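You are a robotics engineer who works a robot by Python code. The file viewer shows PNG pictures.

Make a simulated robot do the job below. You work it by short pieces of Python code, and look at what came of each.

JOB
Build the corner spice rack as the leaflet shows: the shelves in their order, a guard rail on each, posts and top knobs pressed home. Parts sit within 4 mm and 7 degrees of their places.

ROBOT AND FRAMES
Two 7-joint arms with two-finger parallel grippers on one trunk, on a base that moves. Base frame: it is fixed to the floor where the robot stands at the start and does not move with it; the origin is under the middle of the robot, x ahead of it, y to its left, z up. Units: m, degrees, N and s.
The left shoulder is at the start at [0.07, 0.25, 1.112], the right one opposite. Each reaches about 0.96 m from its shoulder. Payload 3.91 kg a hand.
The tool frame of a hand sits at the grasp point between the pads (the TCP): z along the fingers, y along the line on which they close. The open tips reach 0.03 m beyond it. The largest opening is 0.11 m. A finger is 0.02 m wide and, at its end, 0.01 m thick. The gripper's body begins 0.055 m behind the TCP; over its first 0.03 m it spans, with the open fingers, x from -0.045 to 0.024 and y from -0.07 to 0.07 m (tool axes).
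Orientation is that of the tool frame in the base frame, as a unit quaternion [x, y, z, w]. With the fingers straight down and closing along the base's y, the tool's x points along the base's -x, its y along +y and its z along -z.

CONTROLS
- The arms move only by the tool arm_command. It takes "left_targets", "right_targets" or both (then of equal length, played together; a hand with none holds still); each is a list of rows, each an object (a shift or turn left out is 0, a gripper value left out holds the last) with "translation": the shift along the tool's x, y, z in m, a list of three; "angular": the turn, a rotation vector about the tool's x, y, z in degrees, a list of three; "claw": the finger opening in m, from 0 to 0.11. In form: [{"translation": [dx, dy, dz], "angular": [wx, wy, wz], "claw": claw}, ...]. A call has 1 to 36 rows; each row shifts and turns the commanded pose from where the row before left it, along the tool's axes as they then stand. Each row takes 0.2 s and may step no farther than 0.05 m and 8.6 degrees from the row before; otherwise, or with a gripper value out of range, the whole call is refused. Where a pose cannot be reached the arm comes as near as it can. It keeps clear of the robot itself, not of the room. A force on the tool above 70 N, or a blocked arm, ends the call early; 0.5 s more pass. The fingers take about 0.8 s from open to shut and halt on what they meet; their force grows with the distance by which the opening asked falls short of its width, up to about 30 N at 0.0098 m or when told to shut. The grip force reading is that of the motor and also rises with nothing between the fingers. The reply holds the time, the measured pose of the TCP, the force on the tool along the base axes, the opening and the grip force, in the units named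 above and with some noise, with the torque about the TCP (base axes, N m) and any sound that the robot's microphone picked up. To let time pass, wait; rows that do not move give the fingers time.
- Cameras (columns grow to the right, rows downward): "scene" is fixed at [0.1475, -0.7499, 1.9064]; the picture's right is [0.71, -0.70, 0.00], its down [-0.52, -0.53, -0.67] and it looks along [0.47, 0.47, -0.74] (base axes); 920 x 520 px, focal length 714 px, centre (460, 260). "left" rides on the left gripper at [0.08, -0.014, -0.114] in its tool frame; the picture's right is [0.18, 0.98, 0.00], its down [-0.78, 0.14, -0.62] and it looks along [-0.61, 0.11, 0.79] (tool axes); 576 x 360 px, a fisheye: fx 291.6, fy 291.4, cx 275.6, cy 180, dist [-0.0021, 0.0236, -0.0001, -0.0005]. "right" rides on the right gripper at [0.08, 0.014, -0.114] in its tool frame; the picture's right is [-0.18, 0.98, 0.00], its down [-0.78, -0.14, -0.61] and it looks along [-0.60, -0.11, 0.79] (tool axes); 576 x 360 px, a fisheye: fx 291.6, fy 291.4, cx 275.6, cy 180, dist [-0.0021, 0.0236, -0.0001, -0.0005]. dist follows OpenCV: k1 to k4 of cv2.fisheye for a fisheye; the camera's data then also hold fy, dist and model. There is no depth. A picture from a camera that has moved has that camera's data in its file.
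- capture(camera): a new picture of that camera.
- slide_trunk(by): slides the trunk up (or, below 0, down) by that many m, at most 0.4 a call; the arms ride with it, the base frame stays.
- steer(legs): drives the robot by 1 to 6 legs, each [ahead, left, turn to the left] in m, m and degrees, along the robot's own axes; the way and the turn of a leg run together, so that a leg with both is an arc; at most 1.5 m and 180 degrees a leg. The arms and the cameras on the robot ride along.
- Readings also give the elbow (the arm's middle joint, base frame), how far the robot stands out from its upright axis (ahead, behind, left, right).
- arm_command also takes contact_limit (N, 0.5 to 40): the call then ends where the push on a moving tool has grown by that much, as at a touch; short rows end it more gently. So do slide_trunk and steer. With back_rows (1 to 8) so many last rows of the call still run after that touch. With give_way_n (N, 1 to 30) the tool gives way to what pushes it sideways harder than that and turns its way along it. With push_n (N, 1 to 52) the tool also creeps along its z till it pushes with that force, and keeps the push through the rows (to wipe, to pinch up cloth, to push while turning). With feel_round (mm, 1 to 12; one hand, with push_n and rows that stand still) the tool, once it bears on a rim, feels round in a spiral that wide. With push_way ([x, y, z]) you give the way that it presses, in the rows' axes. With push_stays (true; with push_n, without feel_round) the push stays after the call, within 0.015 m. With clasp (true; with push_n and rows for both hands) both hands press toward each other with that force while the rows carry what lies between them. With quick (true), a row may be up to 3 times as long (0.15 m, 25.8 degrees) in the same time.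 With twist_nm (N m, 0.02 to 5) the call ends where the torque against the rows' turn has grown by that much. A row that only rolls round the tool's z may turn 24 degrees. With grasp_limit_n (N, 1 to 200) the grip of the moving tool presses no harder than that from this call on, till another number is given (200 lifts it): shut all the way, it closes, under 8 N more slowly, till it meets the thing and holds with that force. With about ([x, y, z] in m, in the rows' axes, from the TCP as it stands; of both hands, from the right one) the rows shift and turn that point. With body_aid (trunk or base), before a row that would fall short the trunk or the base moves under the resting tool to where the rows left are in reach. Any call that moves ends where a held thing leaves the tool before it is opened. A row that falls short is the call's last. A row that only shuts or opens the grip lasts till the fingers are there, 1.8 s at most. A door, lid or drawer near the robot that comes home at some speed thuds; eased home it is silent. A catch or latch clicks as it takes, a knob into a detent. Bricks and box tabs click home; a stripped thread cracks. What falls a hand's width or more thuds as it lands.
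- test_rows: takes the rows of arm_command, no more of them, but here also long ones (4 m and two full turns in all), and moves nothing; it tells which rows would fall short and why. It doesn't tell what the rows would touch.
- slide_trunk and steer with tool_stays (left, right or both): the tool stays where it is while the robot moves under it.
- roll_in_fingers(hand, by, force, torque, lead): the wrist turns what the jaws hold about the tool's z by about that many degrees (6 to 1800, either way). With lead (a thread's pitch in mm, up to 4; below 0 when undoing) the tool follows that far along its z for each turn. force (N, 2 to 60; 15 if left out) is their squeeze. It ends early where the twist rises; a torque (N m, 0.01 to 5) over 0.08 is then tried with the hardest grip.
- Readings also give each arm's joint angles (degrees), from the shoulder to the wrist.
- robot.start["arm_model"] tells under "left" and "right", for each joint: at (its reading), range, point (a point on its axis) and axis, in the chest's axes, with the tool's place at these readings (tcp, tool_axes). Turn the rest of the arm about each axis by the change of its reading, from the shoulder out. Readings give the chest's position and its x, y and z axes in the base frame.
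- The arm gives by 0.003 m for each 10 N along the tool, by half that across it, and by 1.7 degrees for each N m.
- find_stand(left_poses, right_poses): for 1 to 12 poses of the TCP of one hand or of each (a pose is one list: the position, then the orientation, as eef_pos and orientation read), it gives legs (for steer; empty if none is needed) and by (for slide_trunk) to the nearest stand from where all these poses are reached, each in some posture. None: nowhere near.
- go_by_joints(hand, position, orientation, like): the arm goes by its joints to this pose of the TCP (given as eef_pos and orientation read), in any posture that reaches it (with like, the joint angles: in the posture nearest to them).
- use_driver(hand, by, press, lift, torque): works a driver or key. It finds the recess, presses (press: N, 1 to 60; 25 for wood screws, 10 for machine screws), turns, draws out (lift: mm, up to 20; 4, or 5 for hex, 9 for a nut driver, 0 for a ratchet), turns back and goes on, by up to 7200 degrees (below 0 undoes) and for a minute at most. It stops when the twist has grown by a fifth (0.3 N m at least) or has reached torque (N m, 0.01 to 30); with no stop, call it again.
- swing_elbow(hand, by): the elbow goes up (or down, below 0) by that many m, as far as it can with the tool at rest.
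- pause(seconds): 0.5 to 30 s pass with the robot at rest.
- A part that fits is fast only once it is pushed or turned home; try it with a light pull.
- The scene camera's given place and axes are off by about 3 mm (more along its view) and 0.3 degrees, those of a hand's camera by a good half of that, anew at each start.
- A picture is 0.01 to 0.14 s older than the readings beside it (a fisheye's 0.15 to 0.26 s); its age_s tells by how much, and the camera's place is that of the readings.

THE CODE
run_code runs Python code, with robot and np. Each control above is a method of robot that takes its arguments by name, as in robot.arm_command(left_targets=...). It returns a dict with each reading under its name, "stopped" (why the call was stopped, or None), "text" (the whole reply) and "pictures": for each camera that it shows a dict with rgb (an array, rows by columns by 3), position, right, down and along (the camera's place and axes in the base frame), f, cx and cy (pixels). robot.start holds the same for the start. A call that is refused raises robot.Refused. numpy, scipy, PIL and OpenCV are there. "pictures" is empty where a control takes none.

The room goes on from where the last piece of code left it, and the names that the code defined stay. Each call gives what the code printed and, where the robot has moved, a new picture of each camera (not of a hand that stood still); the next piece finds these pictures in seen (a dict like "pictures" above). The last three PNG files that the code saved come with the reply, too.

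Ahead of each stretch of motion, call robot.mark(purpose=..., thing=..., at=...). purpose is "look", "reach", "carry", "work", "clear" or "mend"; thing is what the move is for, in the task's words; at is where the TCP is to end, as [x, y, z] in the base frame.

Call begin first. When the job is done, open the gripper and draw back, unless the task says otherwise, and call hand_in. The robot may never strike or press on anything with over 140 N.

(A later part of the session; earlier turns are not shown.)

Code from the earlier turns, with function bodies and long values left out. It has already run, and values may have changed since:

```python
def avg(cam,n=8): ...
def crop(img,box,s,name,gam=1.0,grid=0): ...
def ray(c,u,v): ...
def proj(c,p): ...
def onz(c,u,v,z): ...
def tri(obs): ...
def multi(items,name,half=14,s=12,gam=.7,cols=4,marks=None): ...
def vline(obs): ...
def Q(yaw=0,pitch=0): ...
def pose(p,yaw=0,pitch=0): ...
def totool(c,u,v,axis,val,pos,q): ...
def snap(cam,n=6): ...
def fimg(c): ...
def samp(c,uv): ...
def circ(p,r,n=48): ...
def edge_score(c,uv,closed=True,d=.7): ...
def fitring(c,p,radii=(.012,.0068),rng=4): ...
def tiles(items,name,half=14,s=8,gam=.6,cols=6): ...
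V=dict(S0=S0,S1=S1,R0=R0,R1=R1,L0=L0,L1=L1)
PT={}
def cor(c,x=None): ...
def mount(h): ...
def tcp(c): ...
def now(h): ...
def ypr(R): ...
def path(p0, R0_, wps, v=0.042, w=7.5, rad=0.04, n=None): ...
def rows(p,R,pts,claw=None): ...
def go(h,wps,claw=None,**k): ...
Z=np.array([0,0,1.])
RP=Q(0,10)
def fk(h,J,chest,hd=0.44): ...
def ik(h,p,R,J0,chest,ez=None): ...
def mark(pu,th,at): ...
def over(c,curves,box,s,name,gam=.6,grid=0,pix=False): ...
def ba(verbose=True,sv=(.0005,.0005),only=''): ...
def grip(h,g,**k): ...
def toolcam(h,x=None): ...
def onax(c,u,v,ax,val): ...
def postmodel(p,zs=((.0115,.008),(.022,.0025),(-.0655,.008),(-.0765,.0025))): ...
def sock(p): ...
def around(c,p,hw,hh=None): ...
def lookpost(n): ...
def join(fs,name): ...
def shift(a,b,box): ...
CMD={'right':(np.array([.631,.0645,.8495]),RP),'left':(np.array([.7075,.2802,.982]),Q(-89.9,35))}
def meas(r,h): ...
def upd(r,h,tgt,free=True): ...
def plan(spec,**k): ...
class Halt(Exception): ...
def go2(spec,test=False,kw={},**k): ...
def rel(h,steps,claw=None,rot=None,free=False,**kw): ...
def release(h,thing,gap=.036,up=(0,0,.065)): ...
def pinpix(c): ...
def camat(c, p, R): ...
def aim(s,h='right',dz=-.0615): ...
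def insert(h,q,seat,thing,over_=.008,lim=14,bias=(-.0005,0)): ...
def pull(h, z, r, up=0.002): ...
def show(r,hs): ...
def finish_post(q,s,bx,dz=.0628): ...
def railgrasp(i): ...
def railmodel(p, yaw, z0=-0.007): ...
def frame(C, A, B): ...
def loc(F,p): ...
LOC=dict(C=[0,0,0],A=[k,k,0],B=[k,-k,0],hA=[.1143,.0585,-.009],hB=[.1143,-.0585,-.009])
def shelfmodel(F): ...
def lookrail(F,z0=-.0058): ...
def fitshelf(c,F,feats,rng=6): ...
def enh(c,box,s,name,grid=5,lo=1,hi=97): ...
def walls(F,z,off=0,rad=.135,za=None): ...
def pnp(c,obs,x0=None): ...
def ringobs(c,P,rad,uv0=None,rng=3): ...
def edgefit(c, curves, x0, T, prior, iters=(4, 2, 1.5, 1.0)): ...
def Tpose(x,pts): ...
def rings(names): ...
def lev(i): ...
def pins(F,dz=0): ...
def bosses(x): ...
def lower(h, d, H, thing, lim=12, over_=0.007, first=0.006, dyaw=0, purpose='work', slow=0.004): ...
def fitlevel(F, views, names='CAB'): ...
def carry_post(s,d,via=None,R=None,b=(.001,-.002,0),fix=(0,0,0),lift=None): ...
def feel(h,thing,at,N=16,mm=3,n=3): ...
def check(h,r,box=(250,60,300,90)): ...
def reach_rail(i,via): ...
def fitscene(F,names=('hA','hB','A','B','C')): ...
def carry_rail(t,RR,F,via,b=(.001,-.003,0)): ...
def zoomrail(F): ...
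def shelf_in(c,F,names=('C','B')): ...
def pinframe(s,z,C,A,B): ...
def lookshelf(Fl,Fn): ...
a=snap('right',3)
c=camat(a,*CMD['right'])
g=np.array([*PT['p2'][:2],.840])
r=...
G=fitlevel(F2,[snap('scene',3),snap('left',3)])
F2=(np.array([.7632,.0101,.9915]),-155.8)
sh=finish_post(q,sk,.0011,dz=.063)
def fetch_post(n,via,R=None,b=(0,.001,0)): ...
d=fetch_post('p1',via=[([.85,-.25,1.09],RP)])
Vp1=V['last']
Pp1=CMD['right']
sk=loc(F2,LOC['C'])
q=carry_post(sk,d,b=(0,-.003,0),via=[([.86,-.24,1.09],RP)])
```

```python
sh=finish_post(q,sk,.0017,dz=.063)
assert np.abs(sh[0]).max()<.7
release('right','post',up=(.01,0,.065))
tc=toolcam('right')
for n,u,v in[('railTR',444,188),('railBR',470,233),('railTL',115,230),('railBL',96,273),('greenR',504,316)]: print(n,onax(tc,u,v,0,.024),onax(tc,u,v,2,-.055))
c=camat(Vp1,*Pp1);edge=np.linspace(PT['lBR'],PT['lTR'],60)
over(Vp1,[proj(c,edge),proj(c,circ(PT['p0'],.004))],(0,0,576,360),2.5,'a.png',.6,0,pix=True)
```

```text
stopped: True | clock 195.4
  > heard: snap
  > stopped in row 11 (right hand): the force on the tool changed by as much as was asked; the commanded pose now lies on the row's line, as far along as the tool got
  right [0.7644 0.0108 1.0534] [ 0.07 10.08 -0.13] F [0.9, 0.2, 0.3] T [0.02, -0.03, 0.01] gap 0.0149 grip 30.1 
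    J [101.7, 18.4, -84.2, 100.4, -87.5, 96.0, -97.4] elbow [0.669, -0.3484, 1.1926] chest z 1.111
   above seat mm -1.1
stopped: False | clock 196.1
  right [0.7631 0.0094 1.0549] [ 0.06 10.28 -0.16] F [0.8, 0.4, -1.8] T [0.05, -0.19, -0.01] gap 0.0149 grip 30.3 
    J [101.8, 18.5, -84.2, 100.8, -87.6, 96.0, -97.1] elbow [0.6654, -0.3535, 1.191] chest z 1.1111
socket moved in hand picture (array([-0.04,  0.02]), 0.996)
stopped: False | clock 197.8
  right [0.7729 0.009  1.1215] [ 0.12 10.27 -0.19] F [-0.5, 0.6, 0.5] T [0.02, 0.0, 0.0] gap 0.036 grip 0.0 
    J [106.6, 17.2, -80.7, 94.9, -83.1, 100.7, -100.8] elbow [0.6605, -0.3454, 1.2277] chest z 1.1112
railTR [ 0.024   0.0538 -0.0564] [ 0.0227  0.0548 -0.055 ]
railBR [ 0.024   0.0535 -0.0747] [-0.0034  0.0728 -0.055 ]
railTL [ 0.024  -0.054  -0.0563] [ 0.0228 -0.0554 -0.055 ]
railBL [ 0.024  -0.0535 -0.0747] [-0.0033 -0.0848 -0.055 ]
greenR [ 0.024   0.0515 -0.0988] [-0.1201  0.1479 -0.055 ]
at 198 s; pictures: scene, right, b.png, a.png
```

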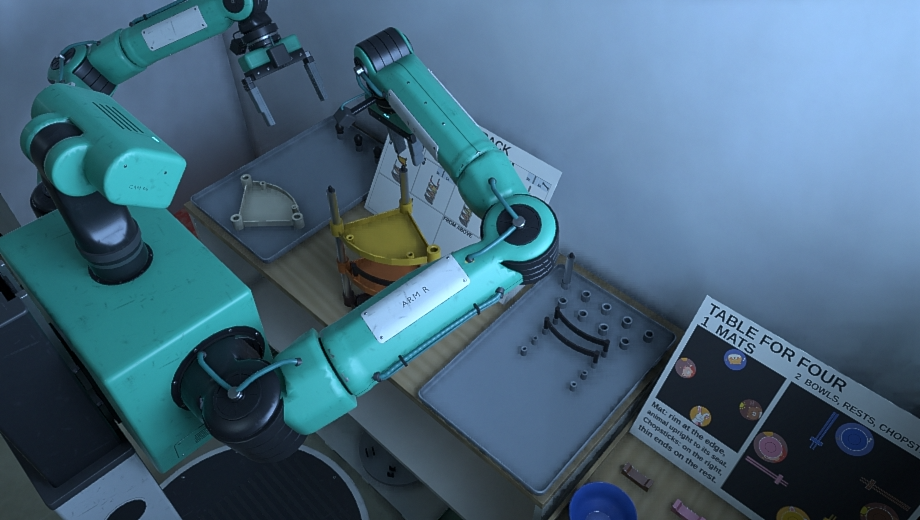

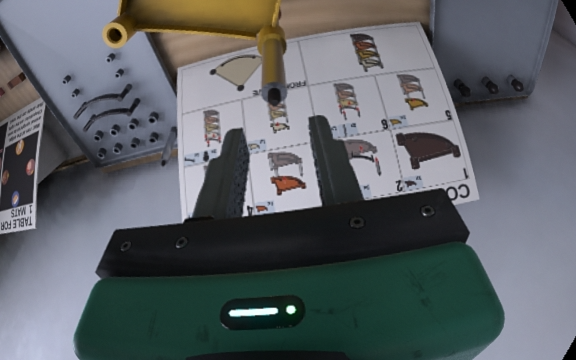

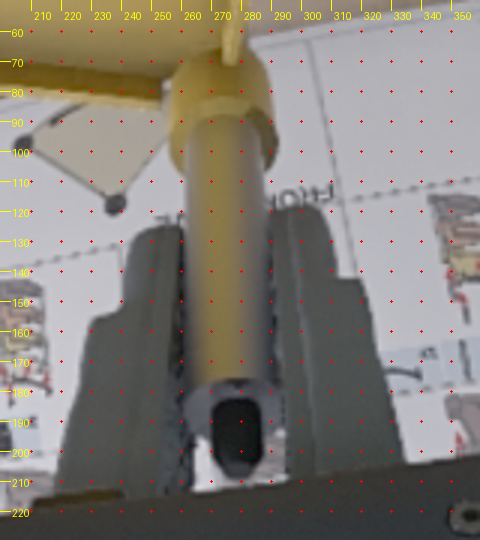

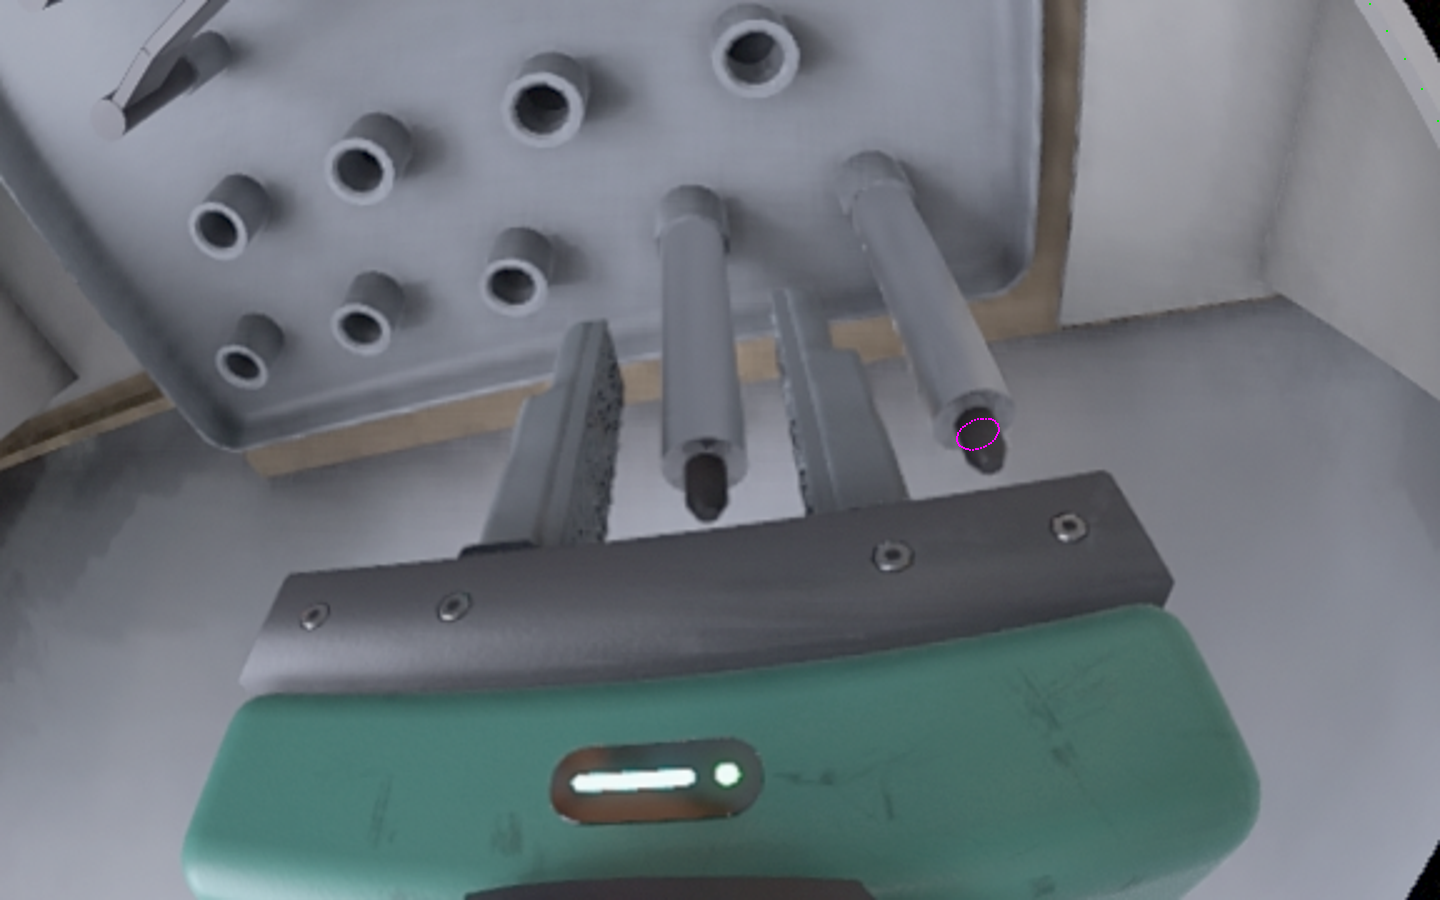

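```python
g=np.array([.9848,-.2275,.840]);mark('reach','post',g);R0p=Q(3,10)
r=go('right',[([.85,-.23,1.10],R0p),([.94,-.255,.98],R0p),(g+[-.006,-.010,.07],R0p),(g+[0,-.003,.03],R0p,.6),(g,R0p,.5)],.040)
d=pinpix(snap('right',3));print(d)
assert abs(d[0]-5.6)<10 and abs(d[1])<9 and d[2]>.7 and np.linalg.norm(r['right_ft_force'])<3
sk=loc(F2,LOC['A']);q=carry_post(sk,d,b=(0,-.0015,0),via=[([.88,-.235,1.06],RP)],lift=np.array([-.012,-.01,.075]))
```

```text
stopped: False | clock 201.5
  right [ 0.9824 -0.2275  0.8386] [ 3.14  9.96 -0.08] F [0.4, 1.1, 0.7] T [-0.01, 0.01, 0.0] gap 0.0397 grip 0.1 
    J [83.2, 31.3, -90.1, 67.9, -99.9, 76.1, -144.9] elbow [0.6427, -0.4345, 1.0666] chest z 1.1073
    err mm [-2.4 -0.  -1.4]
(5, 3, 0.86)
stopped: False | clock 202.5
  right [ 0.9828 -0.2277  0.8388] [ 3.15  9.94 -0.09] F [0.0, 0.3, 1.0] T [-0.01, -0.01, 0.0] gap 0.0147 grip 30.2 
    J [83.2, 31.2, -90.1, 67.7, -99.9, 76.2, -145.0] elbow [0.6382, -0.4379, 1.0669] chest z 1.1073
stopped: False | clock 206.0
  right [ 0.7163 -0.1141  1.0808] [0.05 9.81 0.32] F [-0.5, 0.3, -0.3] T [0.01, -0.01, 0.0] gap 0.0147 grip 29.7 
    J [104.4, 37.2, -80.4, 115.9, -81.3, 99.3, -99.8] elbow [0.6095, -0.4724, 1.1931] chest z 1.1092
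    err mm [1.  3.5 1.3]
socket seen at [ 0.7147 -0.1187  0.9915] offset mm [-1.1 -2.8]
at 206 s; pictures: scene, right, a.png
```

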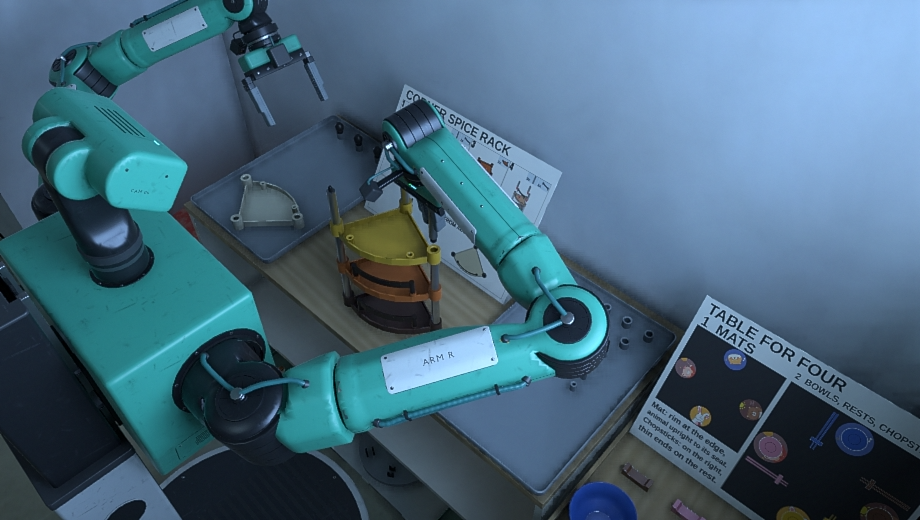

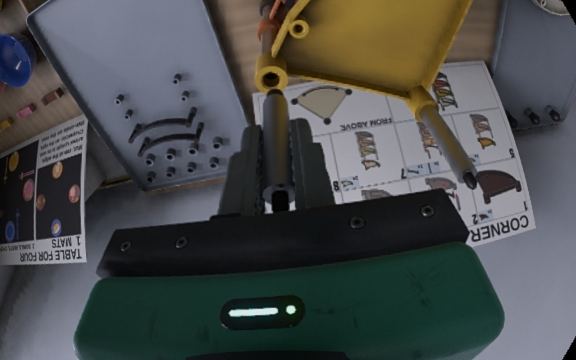

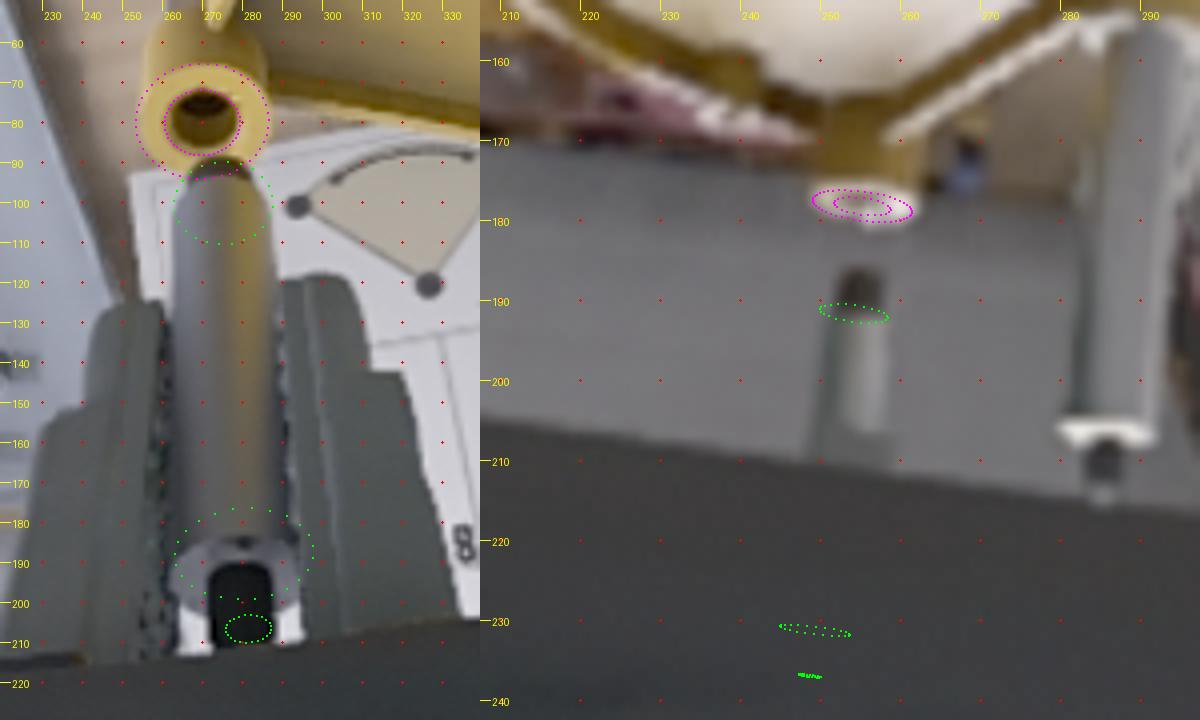

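```python
r=rel('right',[[-.001,-.0012,-.005],[-.0005,-.0006,-.006]])
def aim2(s,h='right',dz=-.0615):
    a=snap(h,3);p,R=CMD[h];c=camat(a,p,R)
    pm=postmodel(p,((.0135,.008),(dz,.008)));s0=np.r_[p[:2],s[2]]
    over(a,[proj(c,pm),proj(c,sock(s0))],(245,55,305,125),10,'/tmp/1.jpg',.6,10,pix=True)
    b=snap('left',3);enh(b,around(b,s+.01*Z,16),22,'/tmp/2.jpg')
    join(['/tmp/1.jpg','/tmp/2.jpg'],'a.png')
aim2(sk)
```

```text
stopped: False | clock 206.7
  right [ 0.7144 -0.1171  1.0691] [0.01 9.79 0.34] F [-0.2, -0.2, -0.6] T [0.0, 0.02, -0.02] gap 0.0147 grip 30.2 
    J [103.4, 37.8, -80.9, 117.0, -82.4, 98.5, -99.5] elbow [0.61, -0.4773, 1.1865] chest z 1.1092
at 207 s; pictures: scene, right, a.png
```

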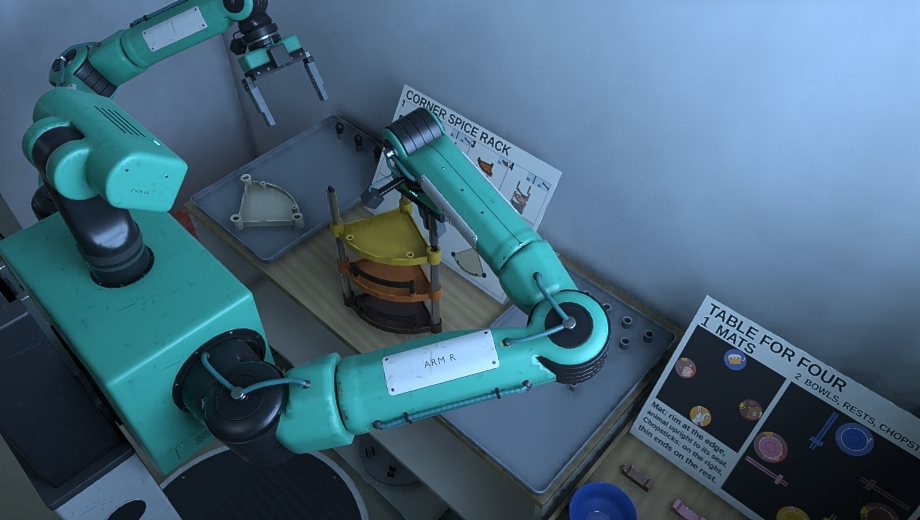

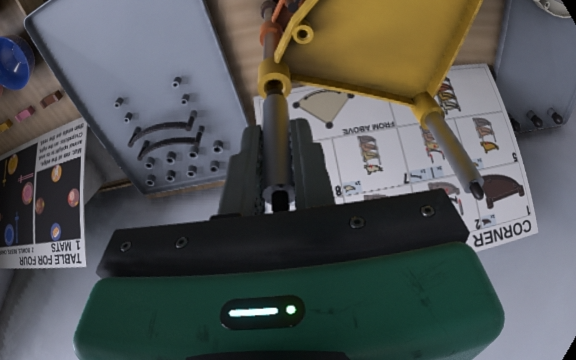

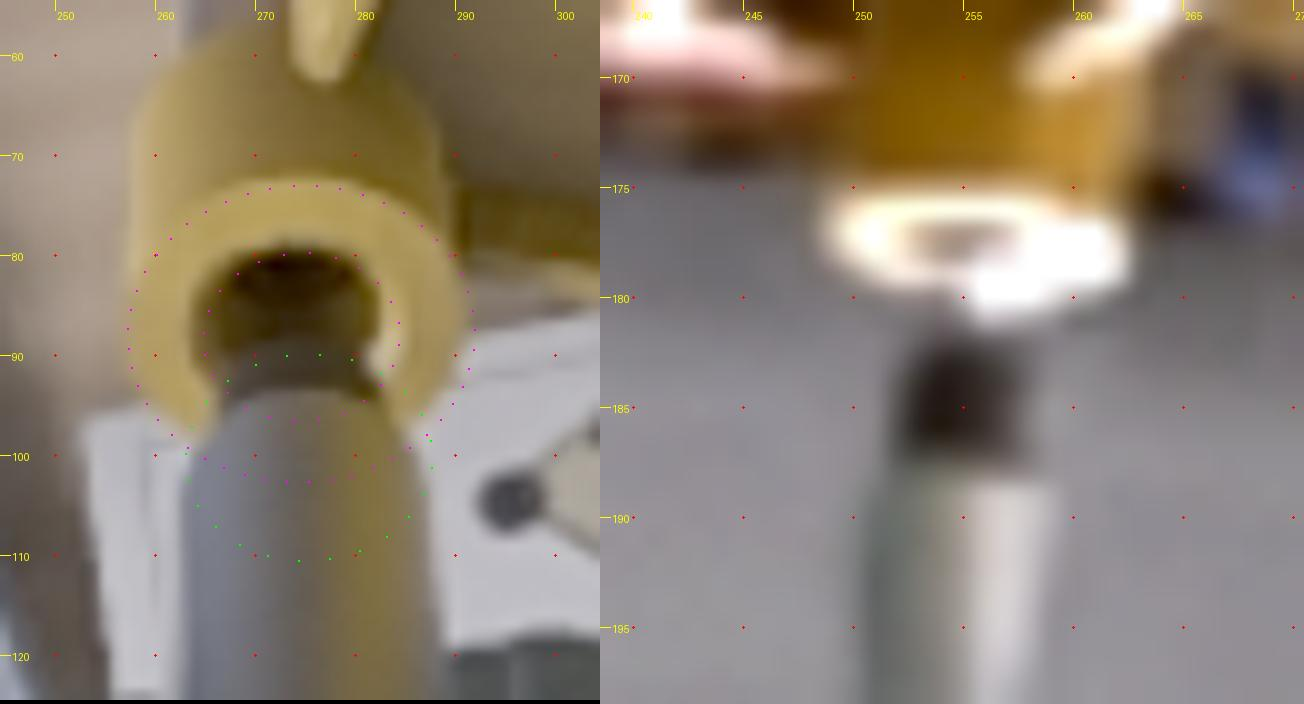

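```python
sh=finish_post(CMD['right'][0],sk,-.0003,dz=.060)
assert np.abs(sh[0]).max()<.7
release('right','post',up=(.005,0,.065))
t,RR=reach_rail(2,[([.80,-.26,1.07],Q(-45,5))])
s_pre=snap('scene',6);l_pre=snap('left',6)
over(s_pre,[pins(F2),shelfmodel(F2)],(315,155,455,280),8,'b.png',.8,10)
```

```text
stopped: True | clock 209.2
  > heard: snap
  > stopped in row 9 (right hand): the force on the tool changed by as much as was asked; the commanded pose now lies on the row's line, as far along as the tool got
  right [ 0.7145 -0.1162  1.0513] [0.06 9.94 0.19] F [0.4, 0.0, 2.6] T [-0.04, 0.07, -0.01] gap 0.0147 grip 29.6 
    J [101.7, 38.1, -81.7, 118.2, -84.5, 97.4, -99.0] elbow [0.6105, -0.4774, 1.1763] chest z 1.1091
   above seat mm -0.2
stopped: False | clock 210.0
  right [ 0.7135 -0.1178  1.0538] [-0.01  9.98 -0.04] F [0.1, 1.6, -1.4] T [-0.08, -0.02, -0.03] gap 0.0147 grip 30.1 
    J [102.0, 38.1, -81.5, 118.2, -84.1, 97.9, -99.0] elbow [0.6119, -0.4756, 1.1818] chest z 1.1091
socket moved in hand picture (array([ 0.22, -0.27]), 0.998)
stopped: False | clock 211.7
  right [ 0.7181 -0.1167  1.1194] [ 0.09  9.88 -0.07] F [0.3, 0.3, -0.2] T [-0.02, -0.02, 0.0] gap 0.0359 grip 0.0 
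    J [108.9, 36.6, -80.3, 112.9, -77.5, 101.0, -101.6] elbow [0.6032, -0.4709, 1.2183] chest z 1.1094
stopped: False | clock 215.7
  right [ 0.8501 -0.3353  0.84  ] [-86.77   0.07   0.01] F [-0.2, -0.4, -0.2] T [-0.01, -0.02, 0.0] gap 0.022 grip 0.1 
    J [86.7, 52.4, -95.7, 90.9, -92.2, 81.6, -54.1] elbow [0.5529, -0.5486, 1.0861] chest z 1.1028
    err mm [-1.  -2.   0.9]
grasp [ 0.8498 -0.3328  0.8143] vs [ 0.8511 -0.3353  0.8151] from [ 0.8506 -0.3343  0.8395]
at 216 s; pictures: scene, right, a.png, b.png
```

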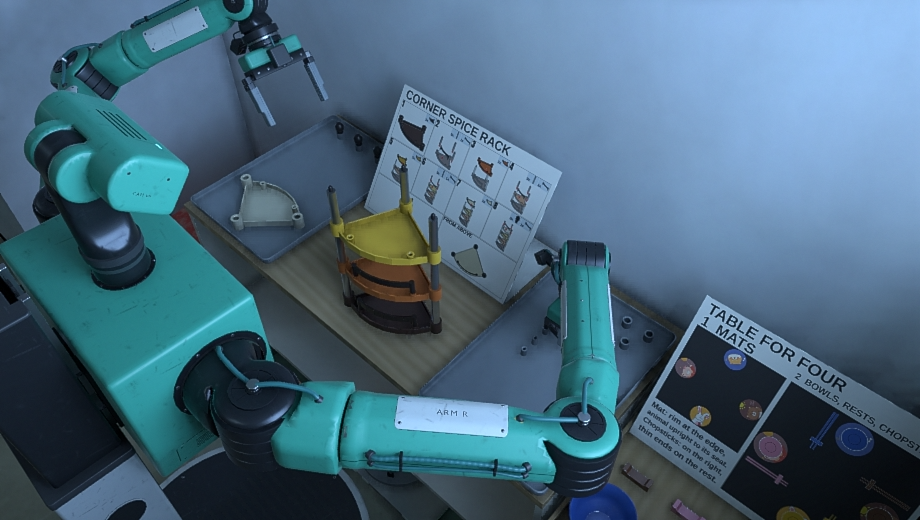

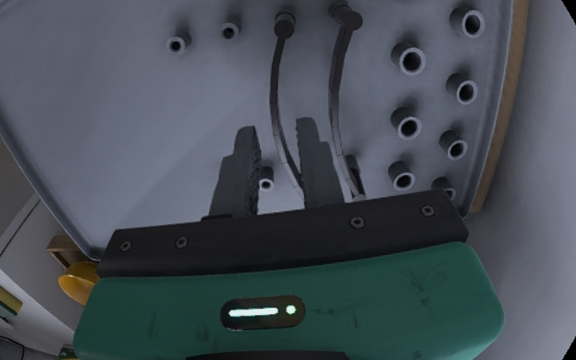

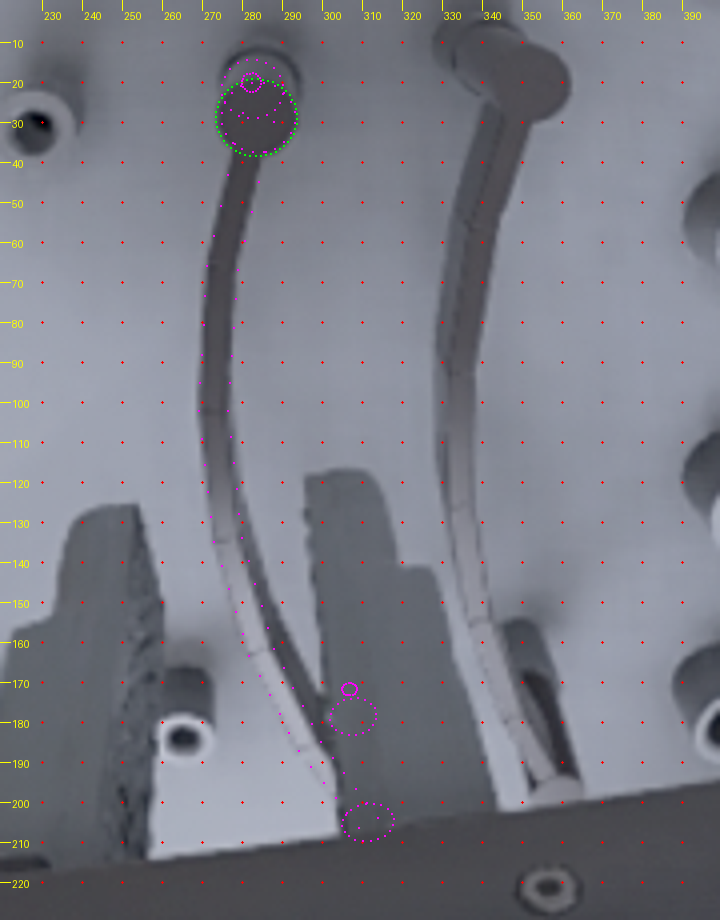

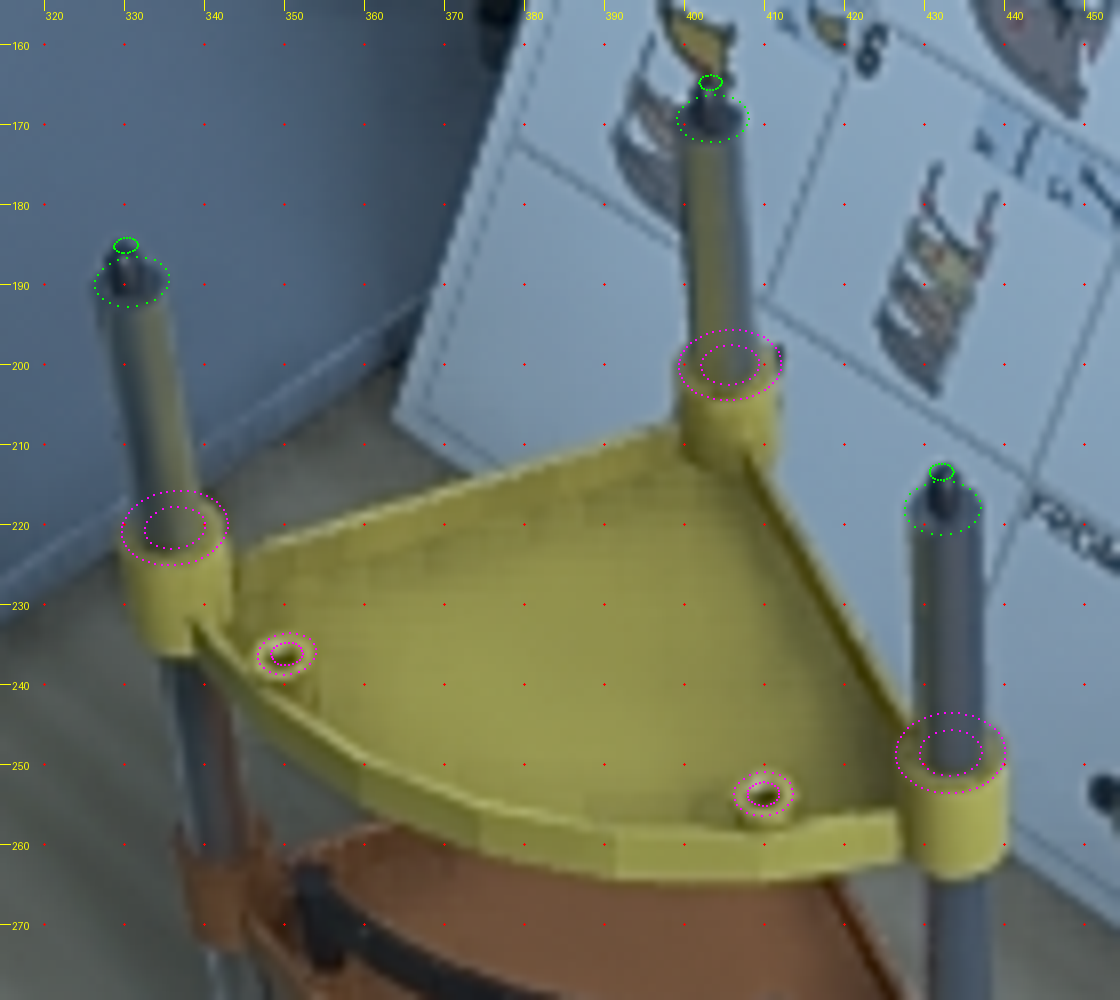

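```python
F2=(np.array([.7628,.0100,.9912]),-155.65)
seat=carry_rail(t,RR,F2,[([.79,-.27,1.14],Q(-80))],b=(.0008,-.003,-.002))
a,b,s=zoomrail(F2)
```

```text
stopped: False | clock 217.0
  right [ 0.8502 -0.3336  0.8138] [-86.67   0.04  -0.09] F [-0.1, -0.7, -0.4] T [0.0, -0.01, 0.02] gap 0.022 grip 0.0 
    J [84.4, 51.8, -96.3, 90.0, -93.6, 79.2, -54.0] elbow [0.5508, -0.5484, 1.0755] chest z 1.1028
    err mm [ 0.3 -0.8 -0.5]
stopped: False | clock 217.5
  right [ 0.8502 -0.3335  0.814 ] [-86.76   0.05  -0.08] F [3.3, 0.2, 0.2] T [-0.01, -0.08, -0.03] gap 0.0044 grip 30.1 
    J [84.4, 51.8, -96.3, 90.1, -93.6, 79.3, -53.9] elbow [0.5508, -0.5484, 1.0755] chest z 1.1028
stopped: False | clock 222.5
  right [ 0.649  -0.0457  1.0362] [-65.89   0.33  -0.25] F [1.3, -0.6, 0.3] T [0.01, 0.01, 0.04] gap 0.0043 grip 29.7 
    J [108.4, 28.0, -90.2, 118.9, -71.7, 89.8, -22.8] elbow [0.636, -0.4166, 1.2249] chest z 1.111
    err mm [ 2.   0.1 -2.6]
at 223 s; pictures: scene, right, a.png, b.png
```

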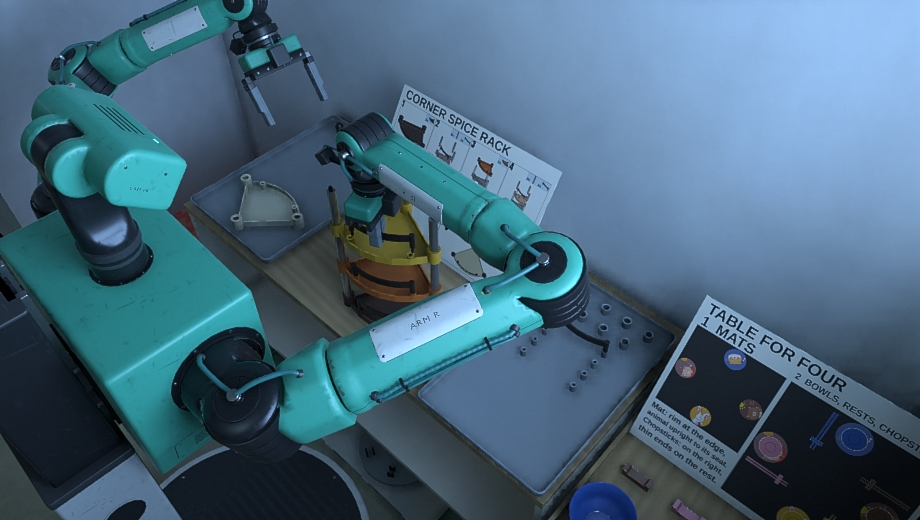

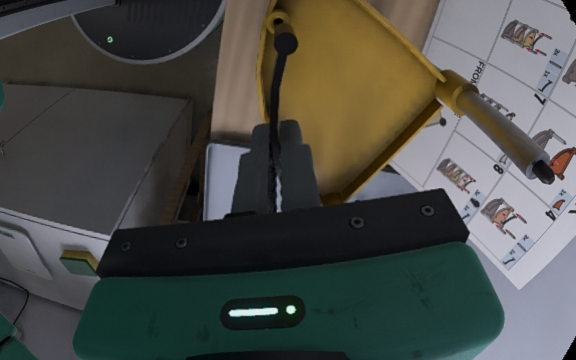

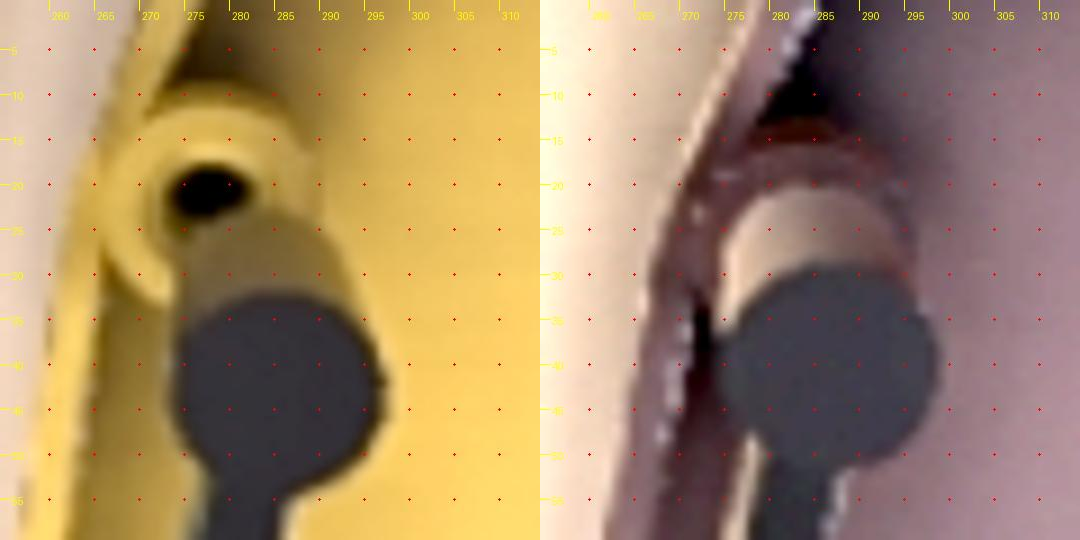

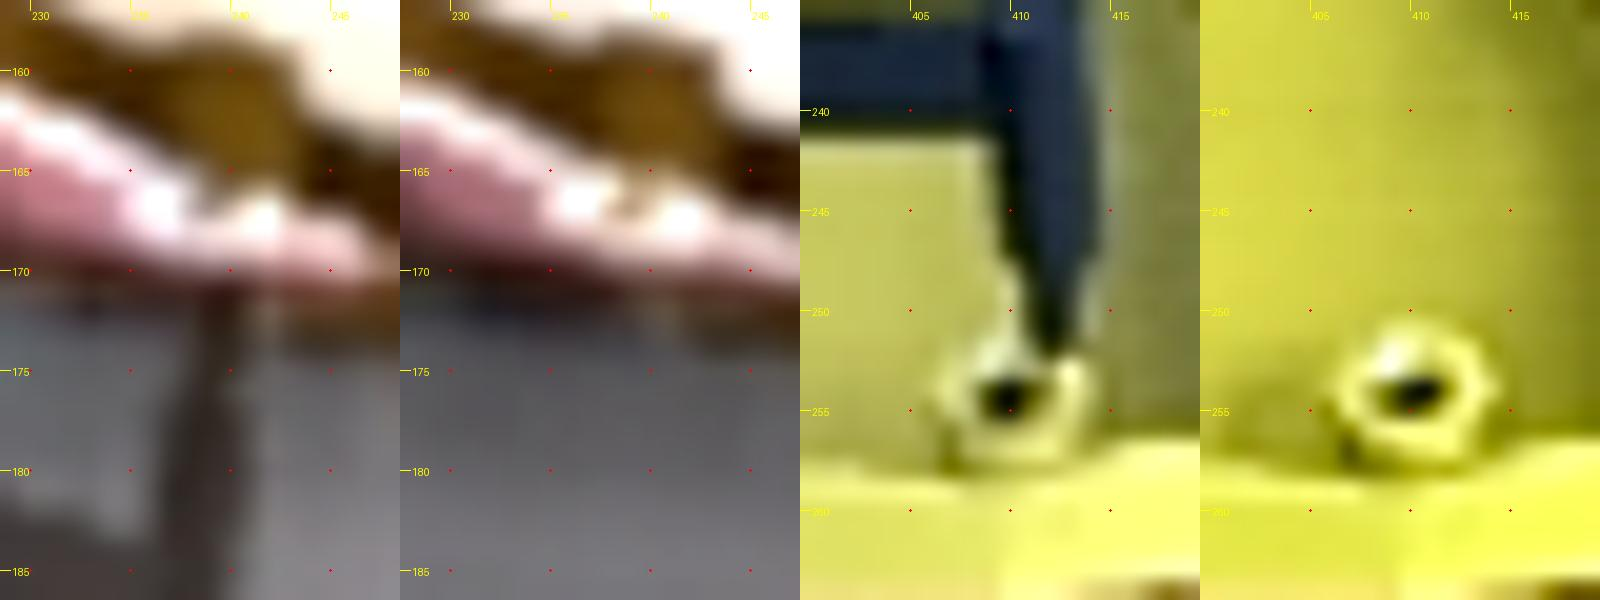

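```python
print(onax(tc,277.7,22.6,2,.054)-onax(tc,282.5,28.6,2,.054))
p,R=CMD['right'];d=R.apply([.0034,-.0012,0]);mark('carry','guard rail',seat)
r=rel('right',[d*.6,d*.4-.001*Z],rot=[[0,0,.5]])
a,b,s=zoomrail(F2)
```

```text
[ 0.004 -0.002  0.   ]
stopped: False | clock 223.2
  right [ 0.6449 -0.0427  1.0367] [-65.4    0.31  -0.33] F [-0.1, 0.3, -0.4] T [-0.04, 0.0, 0.03] gap 0.0043 grip 30.0 
    J [108.4, 27.6, -90.0, 119.3, -71.7, 89.7, -22.6] elbow [0.6345, -0.4146, 1.2241] chest z 1.111
at 223 s; pictures: scene, right, a.png, b.png
```

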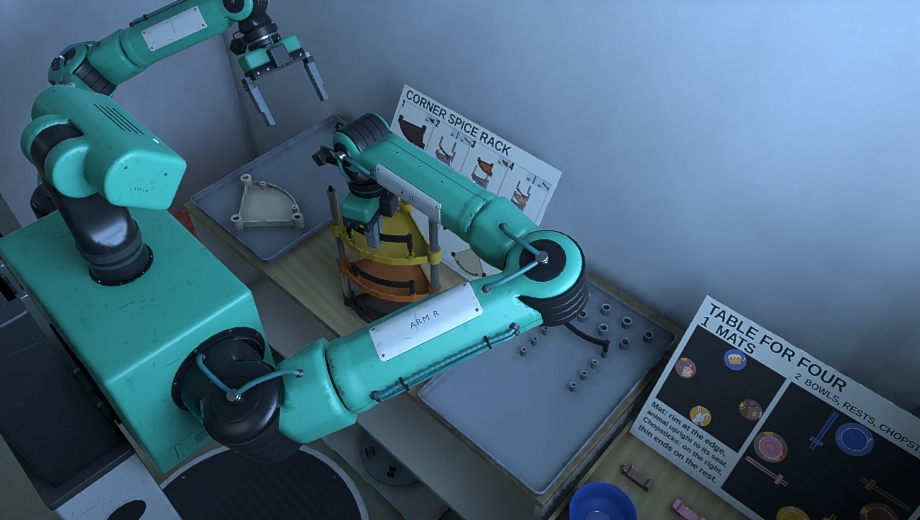

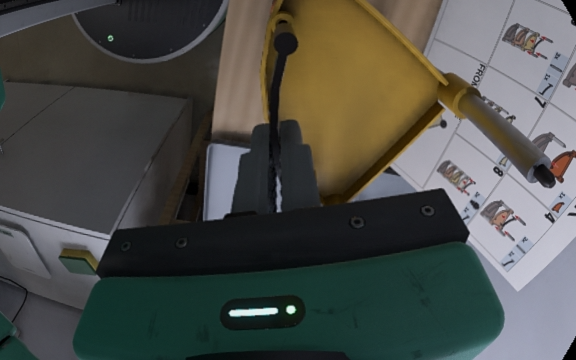

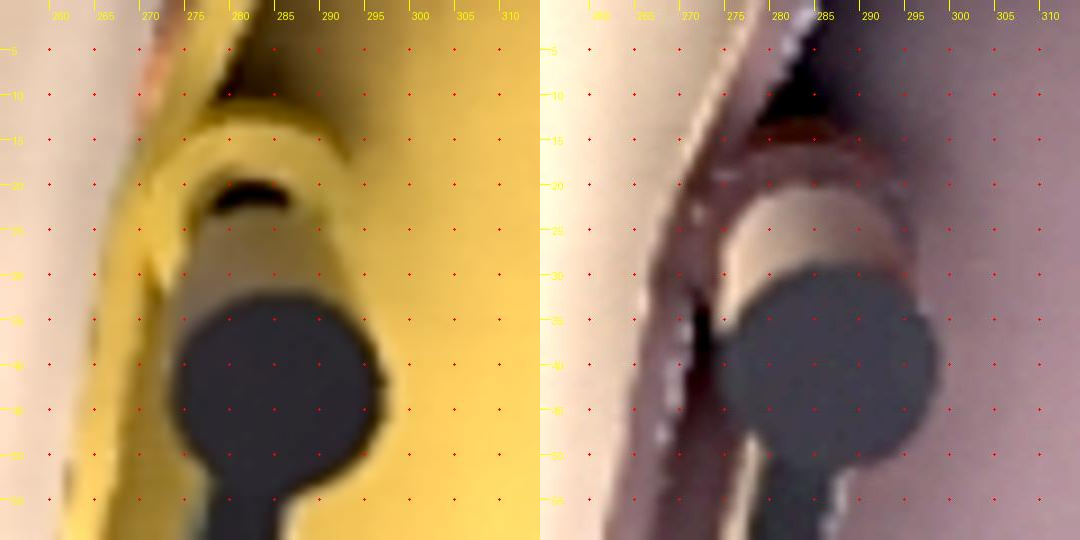

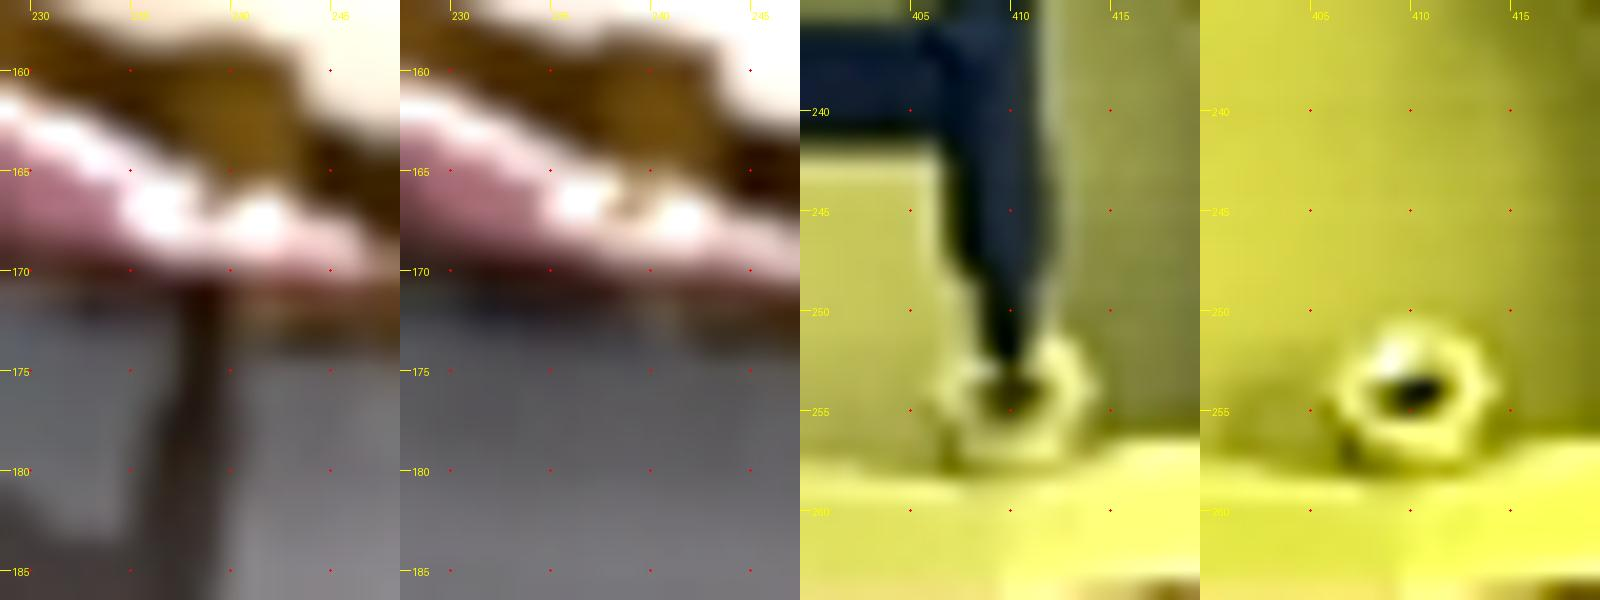

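```python
a_old=a;print(a['age_s'])
r=robot.pause(seconds=.5);show(r,['right'])
a,b,s=zoomrail(F2);print(shift(a_old,a,(430,60,500,140)))
```

```text
0.186
stopped: False | clock 223.7
  right [ 0.645  -0.0427  1.0369] [-65.4    0.22  -0.31] F [-0.2, 0.4, 0.4] T [0.01, -0.03, -0.01] gap 0.0043 grip 29.8 
    J [108.4, 27.6, -90.0, 119.3, -71.6, 89.7, -22.6] elbow [0.6345, -0.4146, 1.2241] chest z 1.111
(array([0.67, 1.2 ]), 0.995)
at 224 s; pictures: scene, a.png, b.png
```

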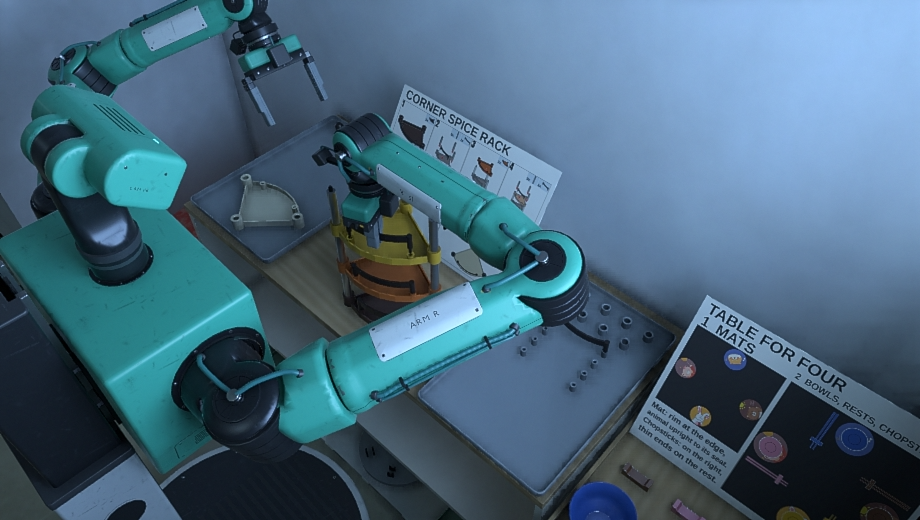

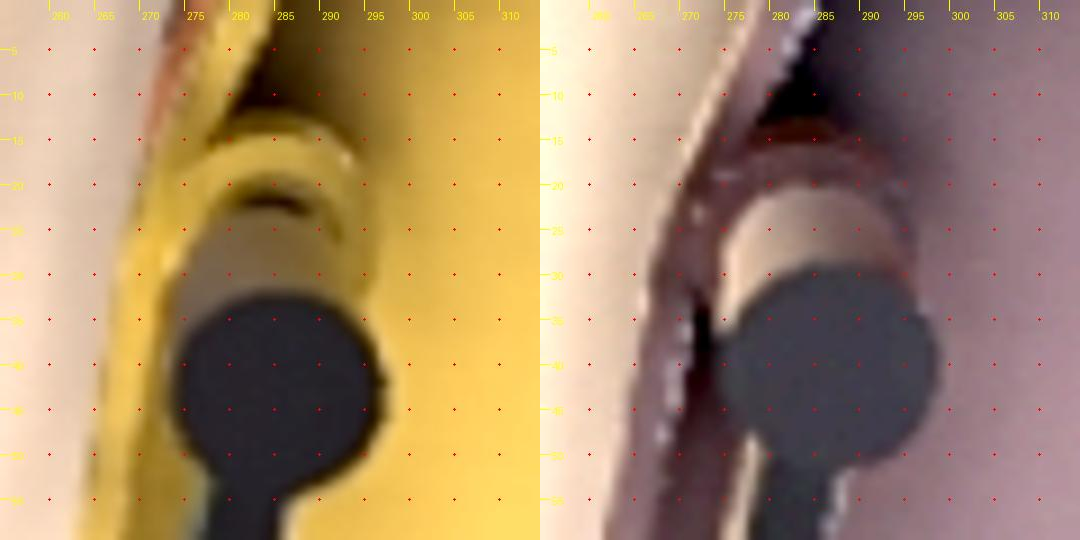

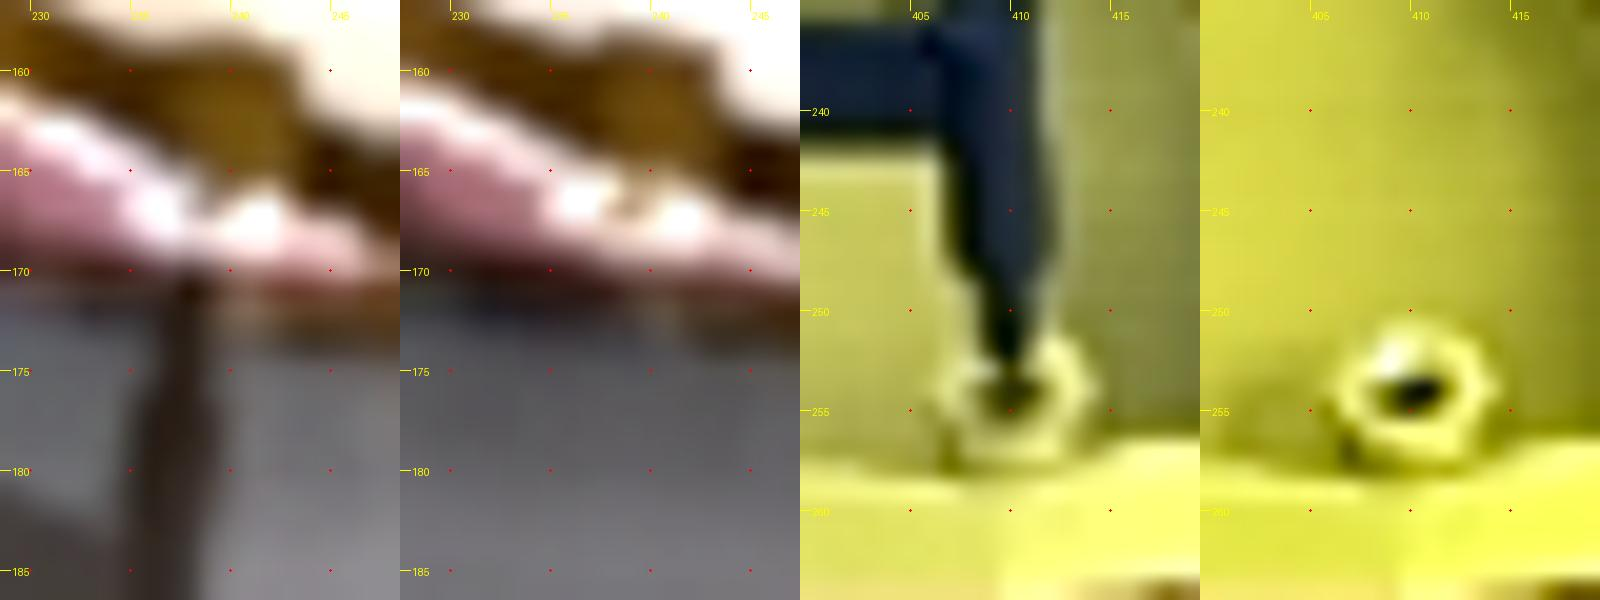

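```python
p,R=CMD['right'];d=R.apply([.0008,.0009,0])
r,z=lower('right',d,1.0368-seat[2],'guard rail',first=.0015,lim=10,purpose='carry')
a,b,s=zoomrail(F2)
```

```text
stopped: True | clock 226.7
  > stopped in row 12 (right hand): the force on the tool changed by as much as was asked; the commanded pose now lies on the row's line, as far along as the tool got
  right [ 0.6461 -0.0435  1.0183] [-65.46   0.11  -0.08] F [0.0, 0.0, 0.5] T [-0.03, 0.0, -0.02] gap 0.0043 grip 29.9 
    J [106.8, 27.6, -91.1, 120.1, -73.9, 88.5, -22.0] elbow [0.6377, -0.4142, 1.2137] chest z 1.1109
   above seat mm -0.2
at 227 s; pictures: scene, right, a.png, b.png
```

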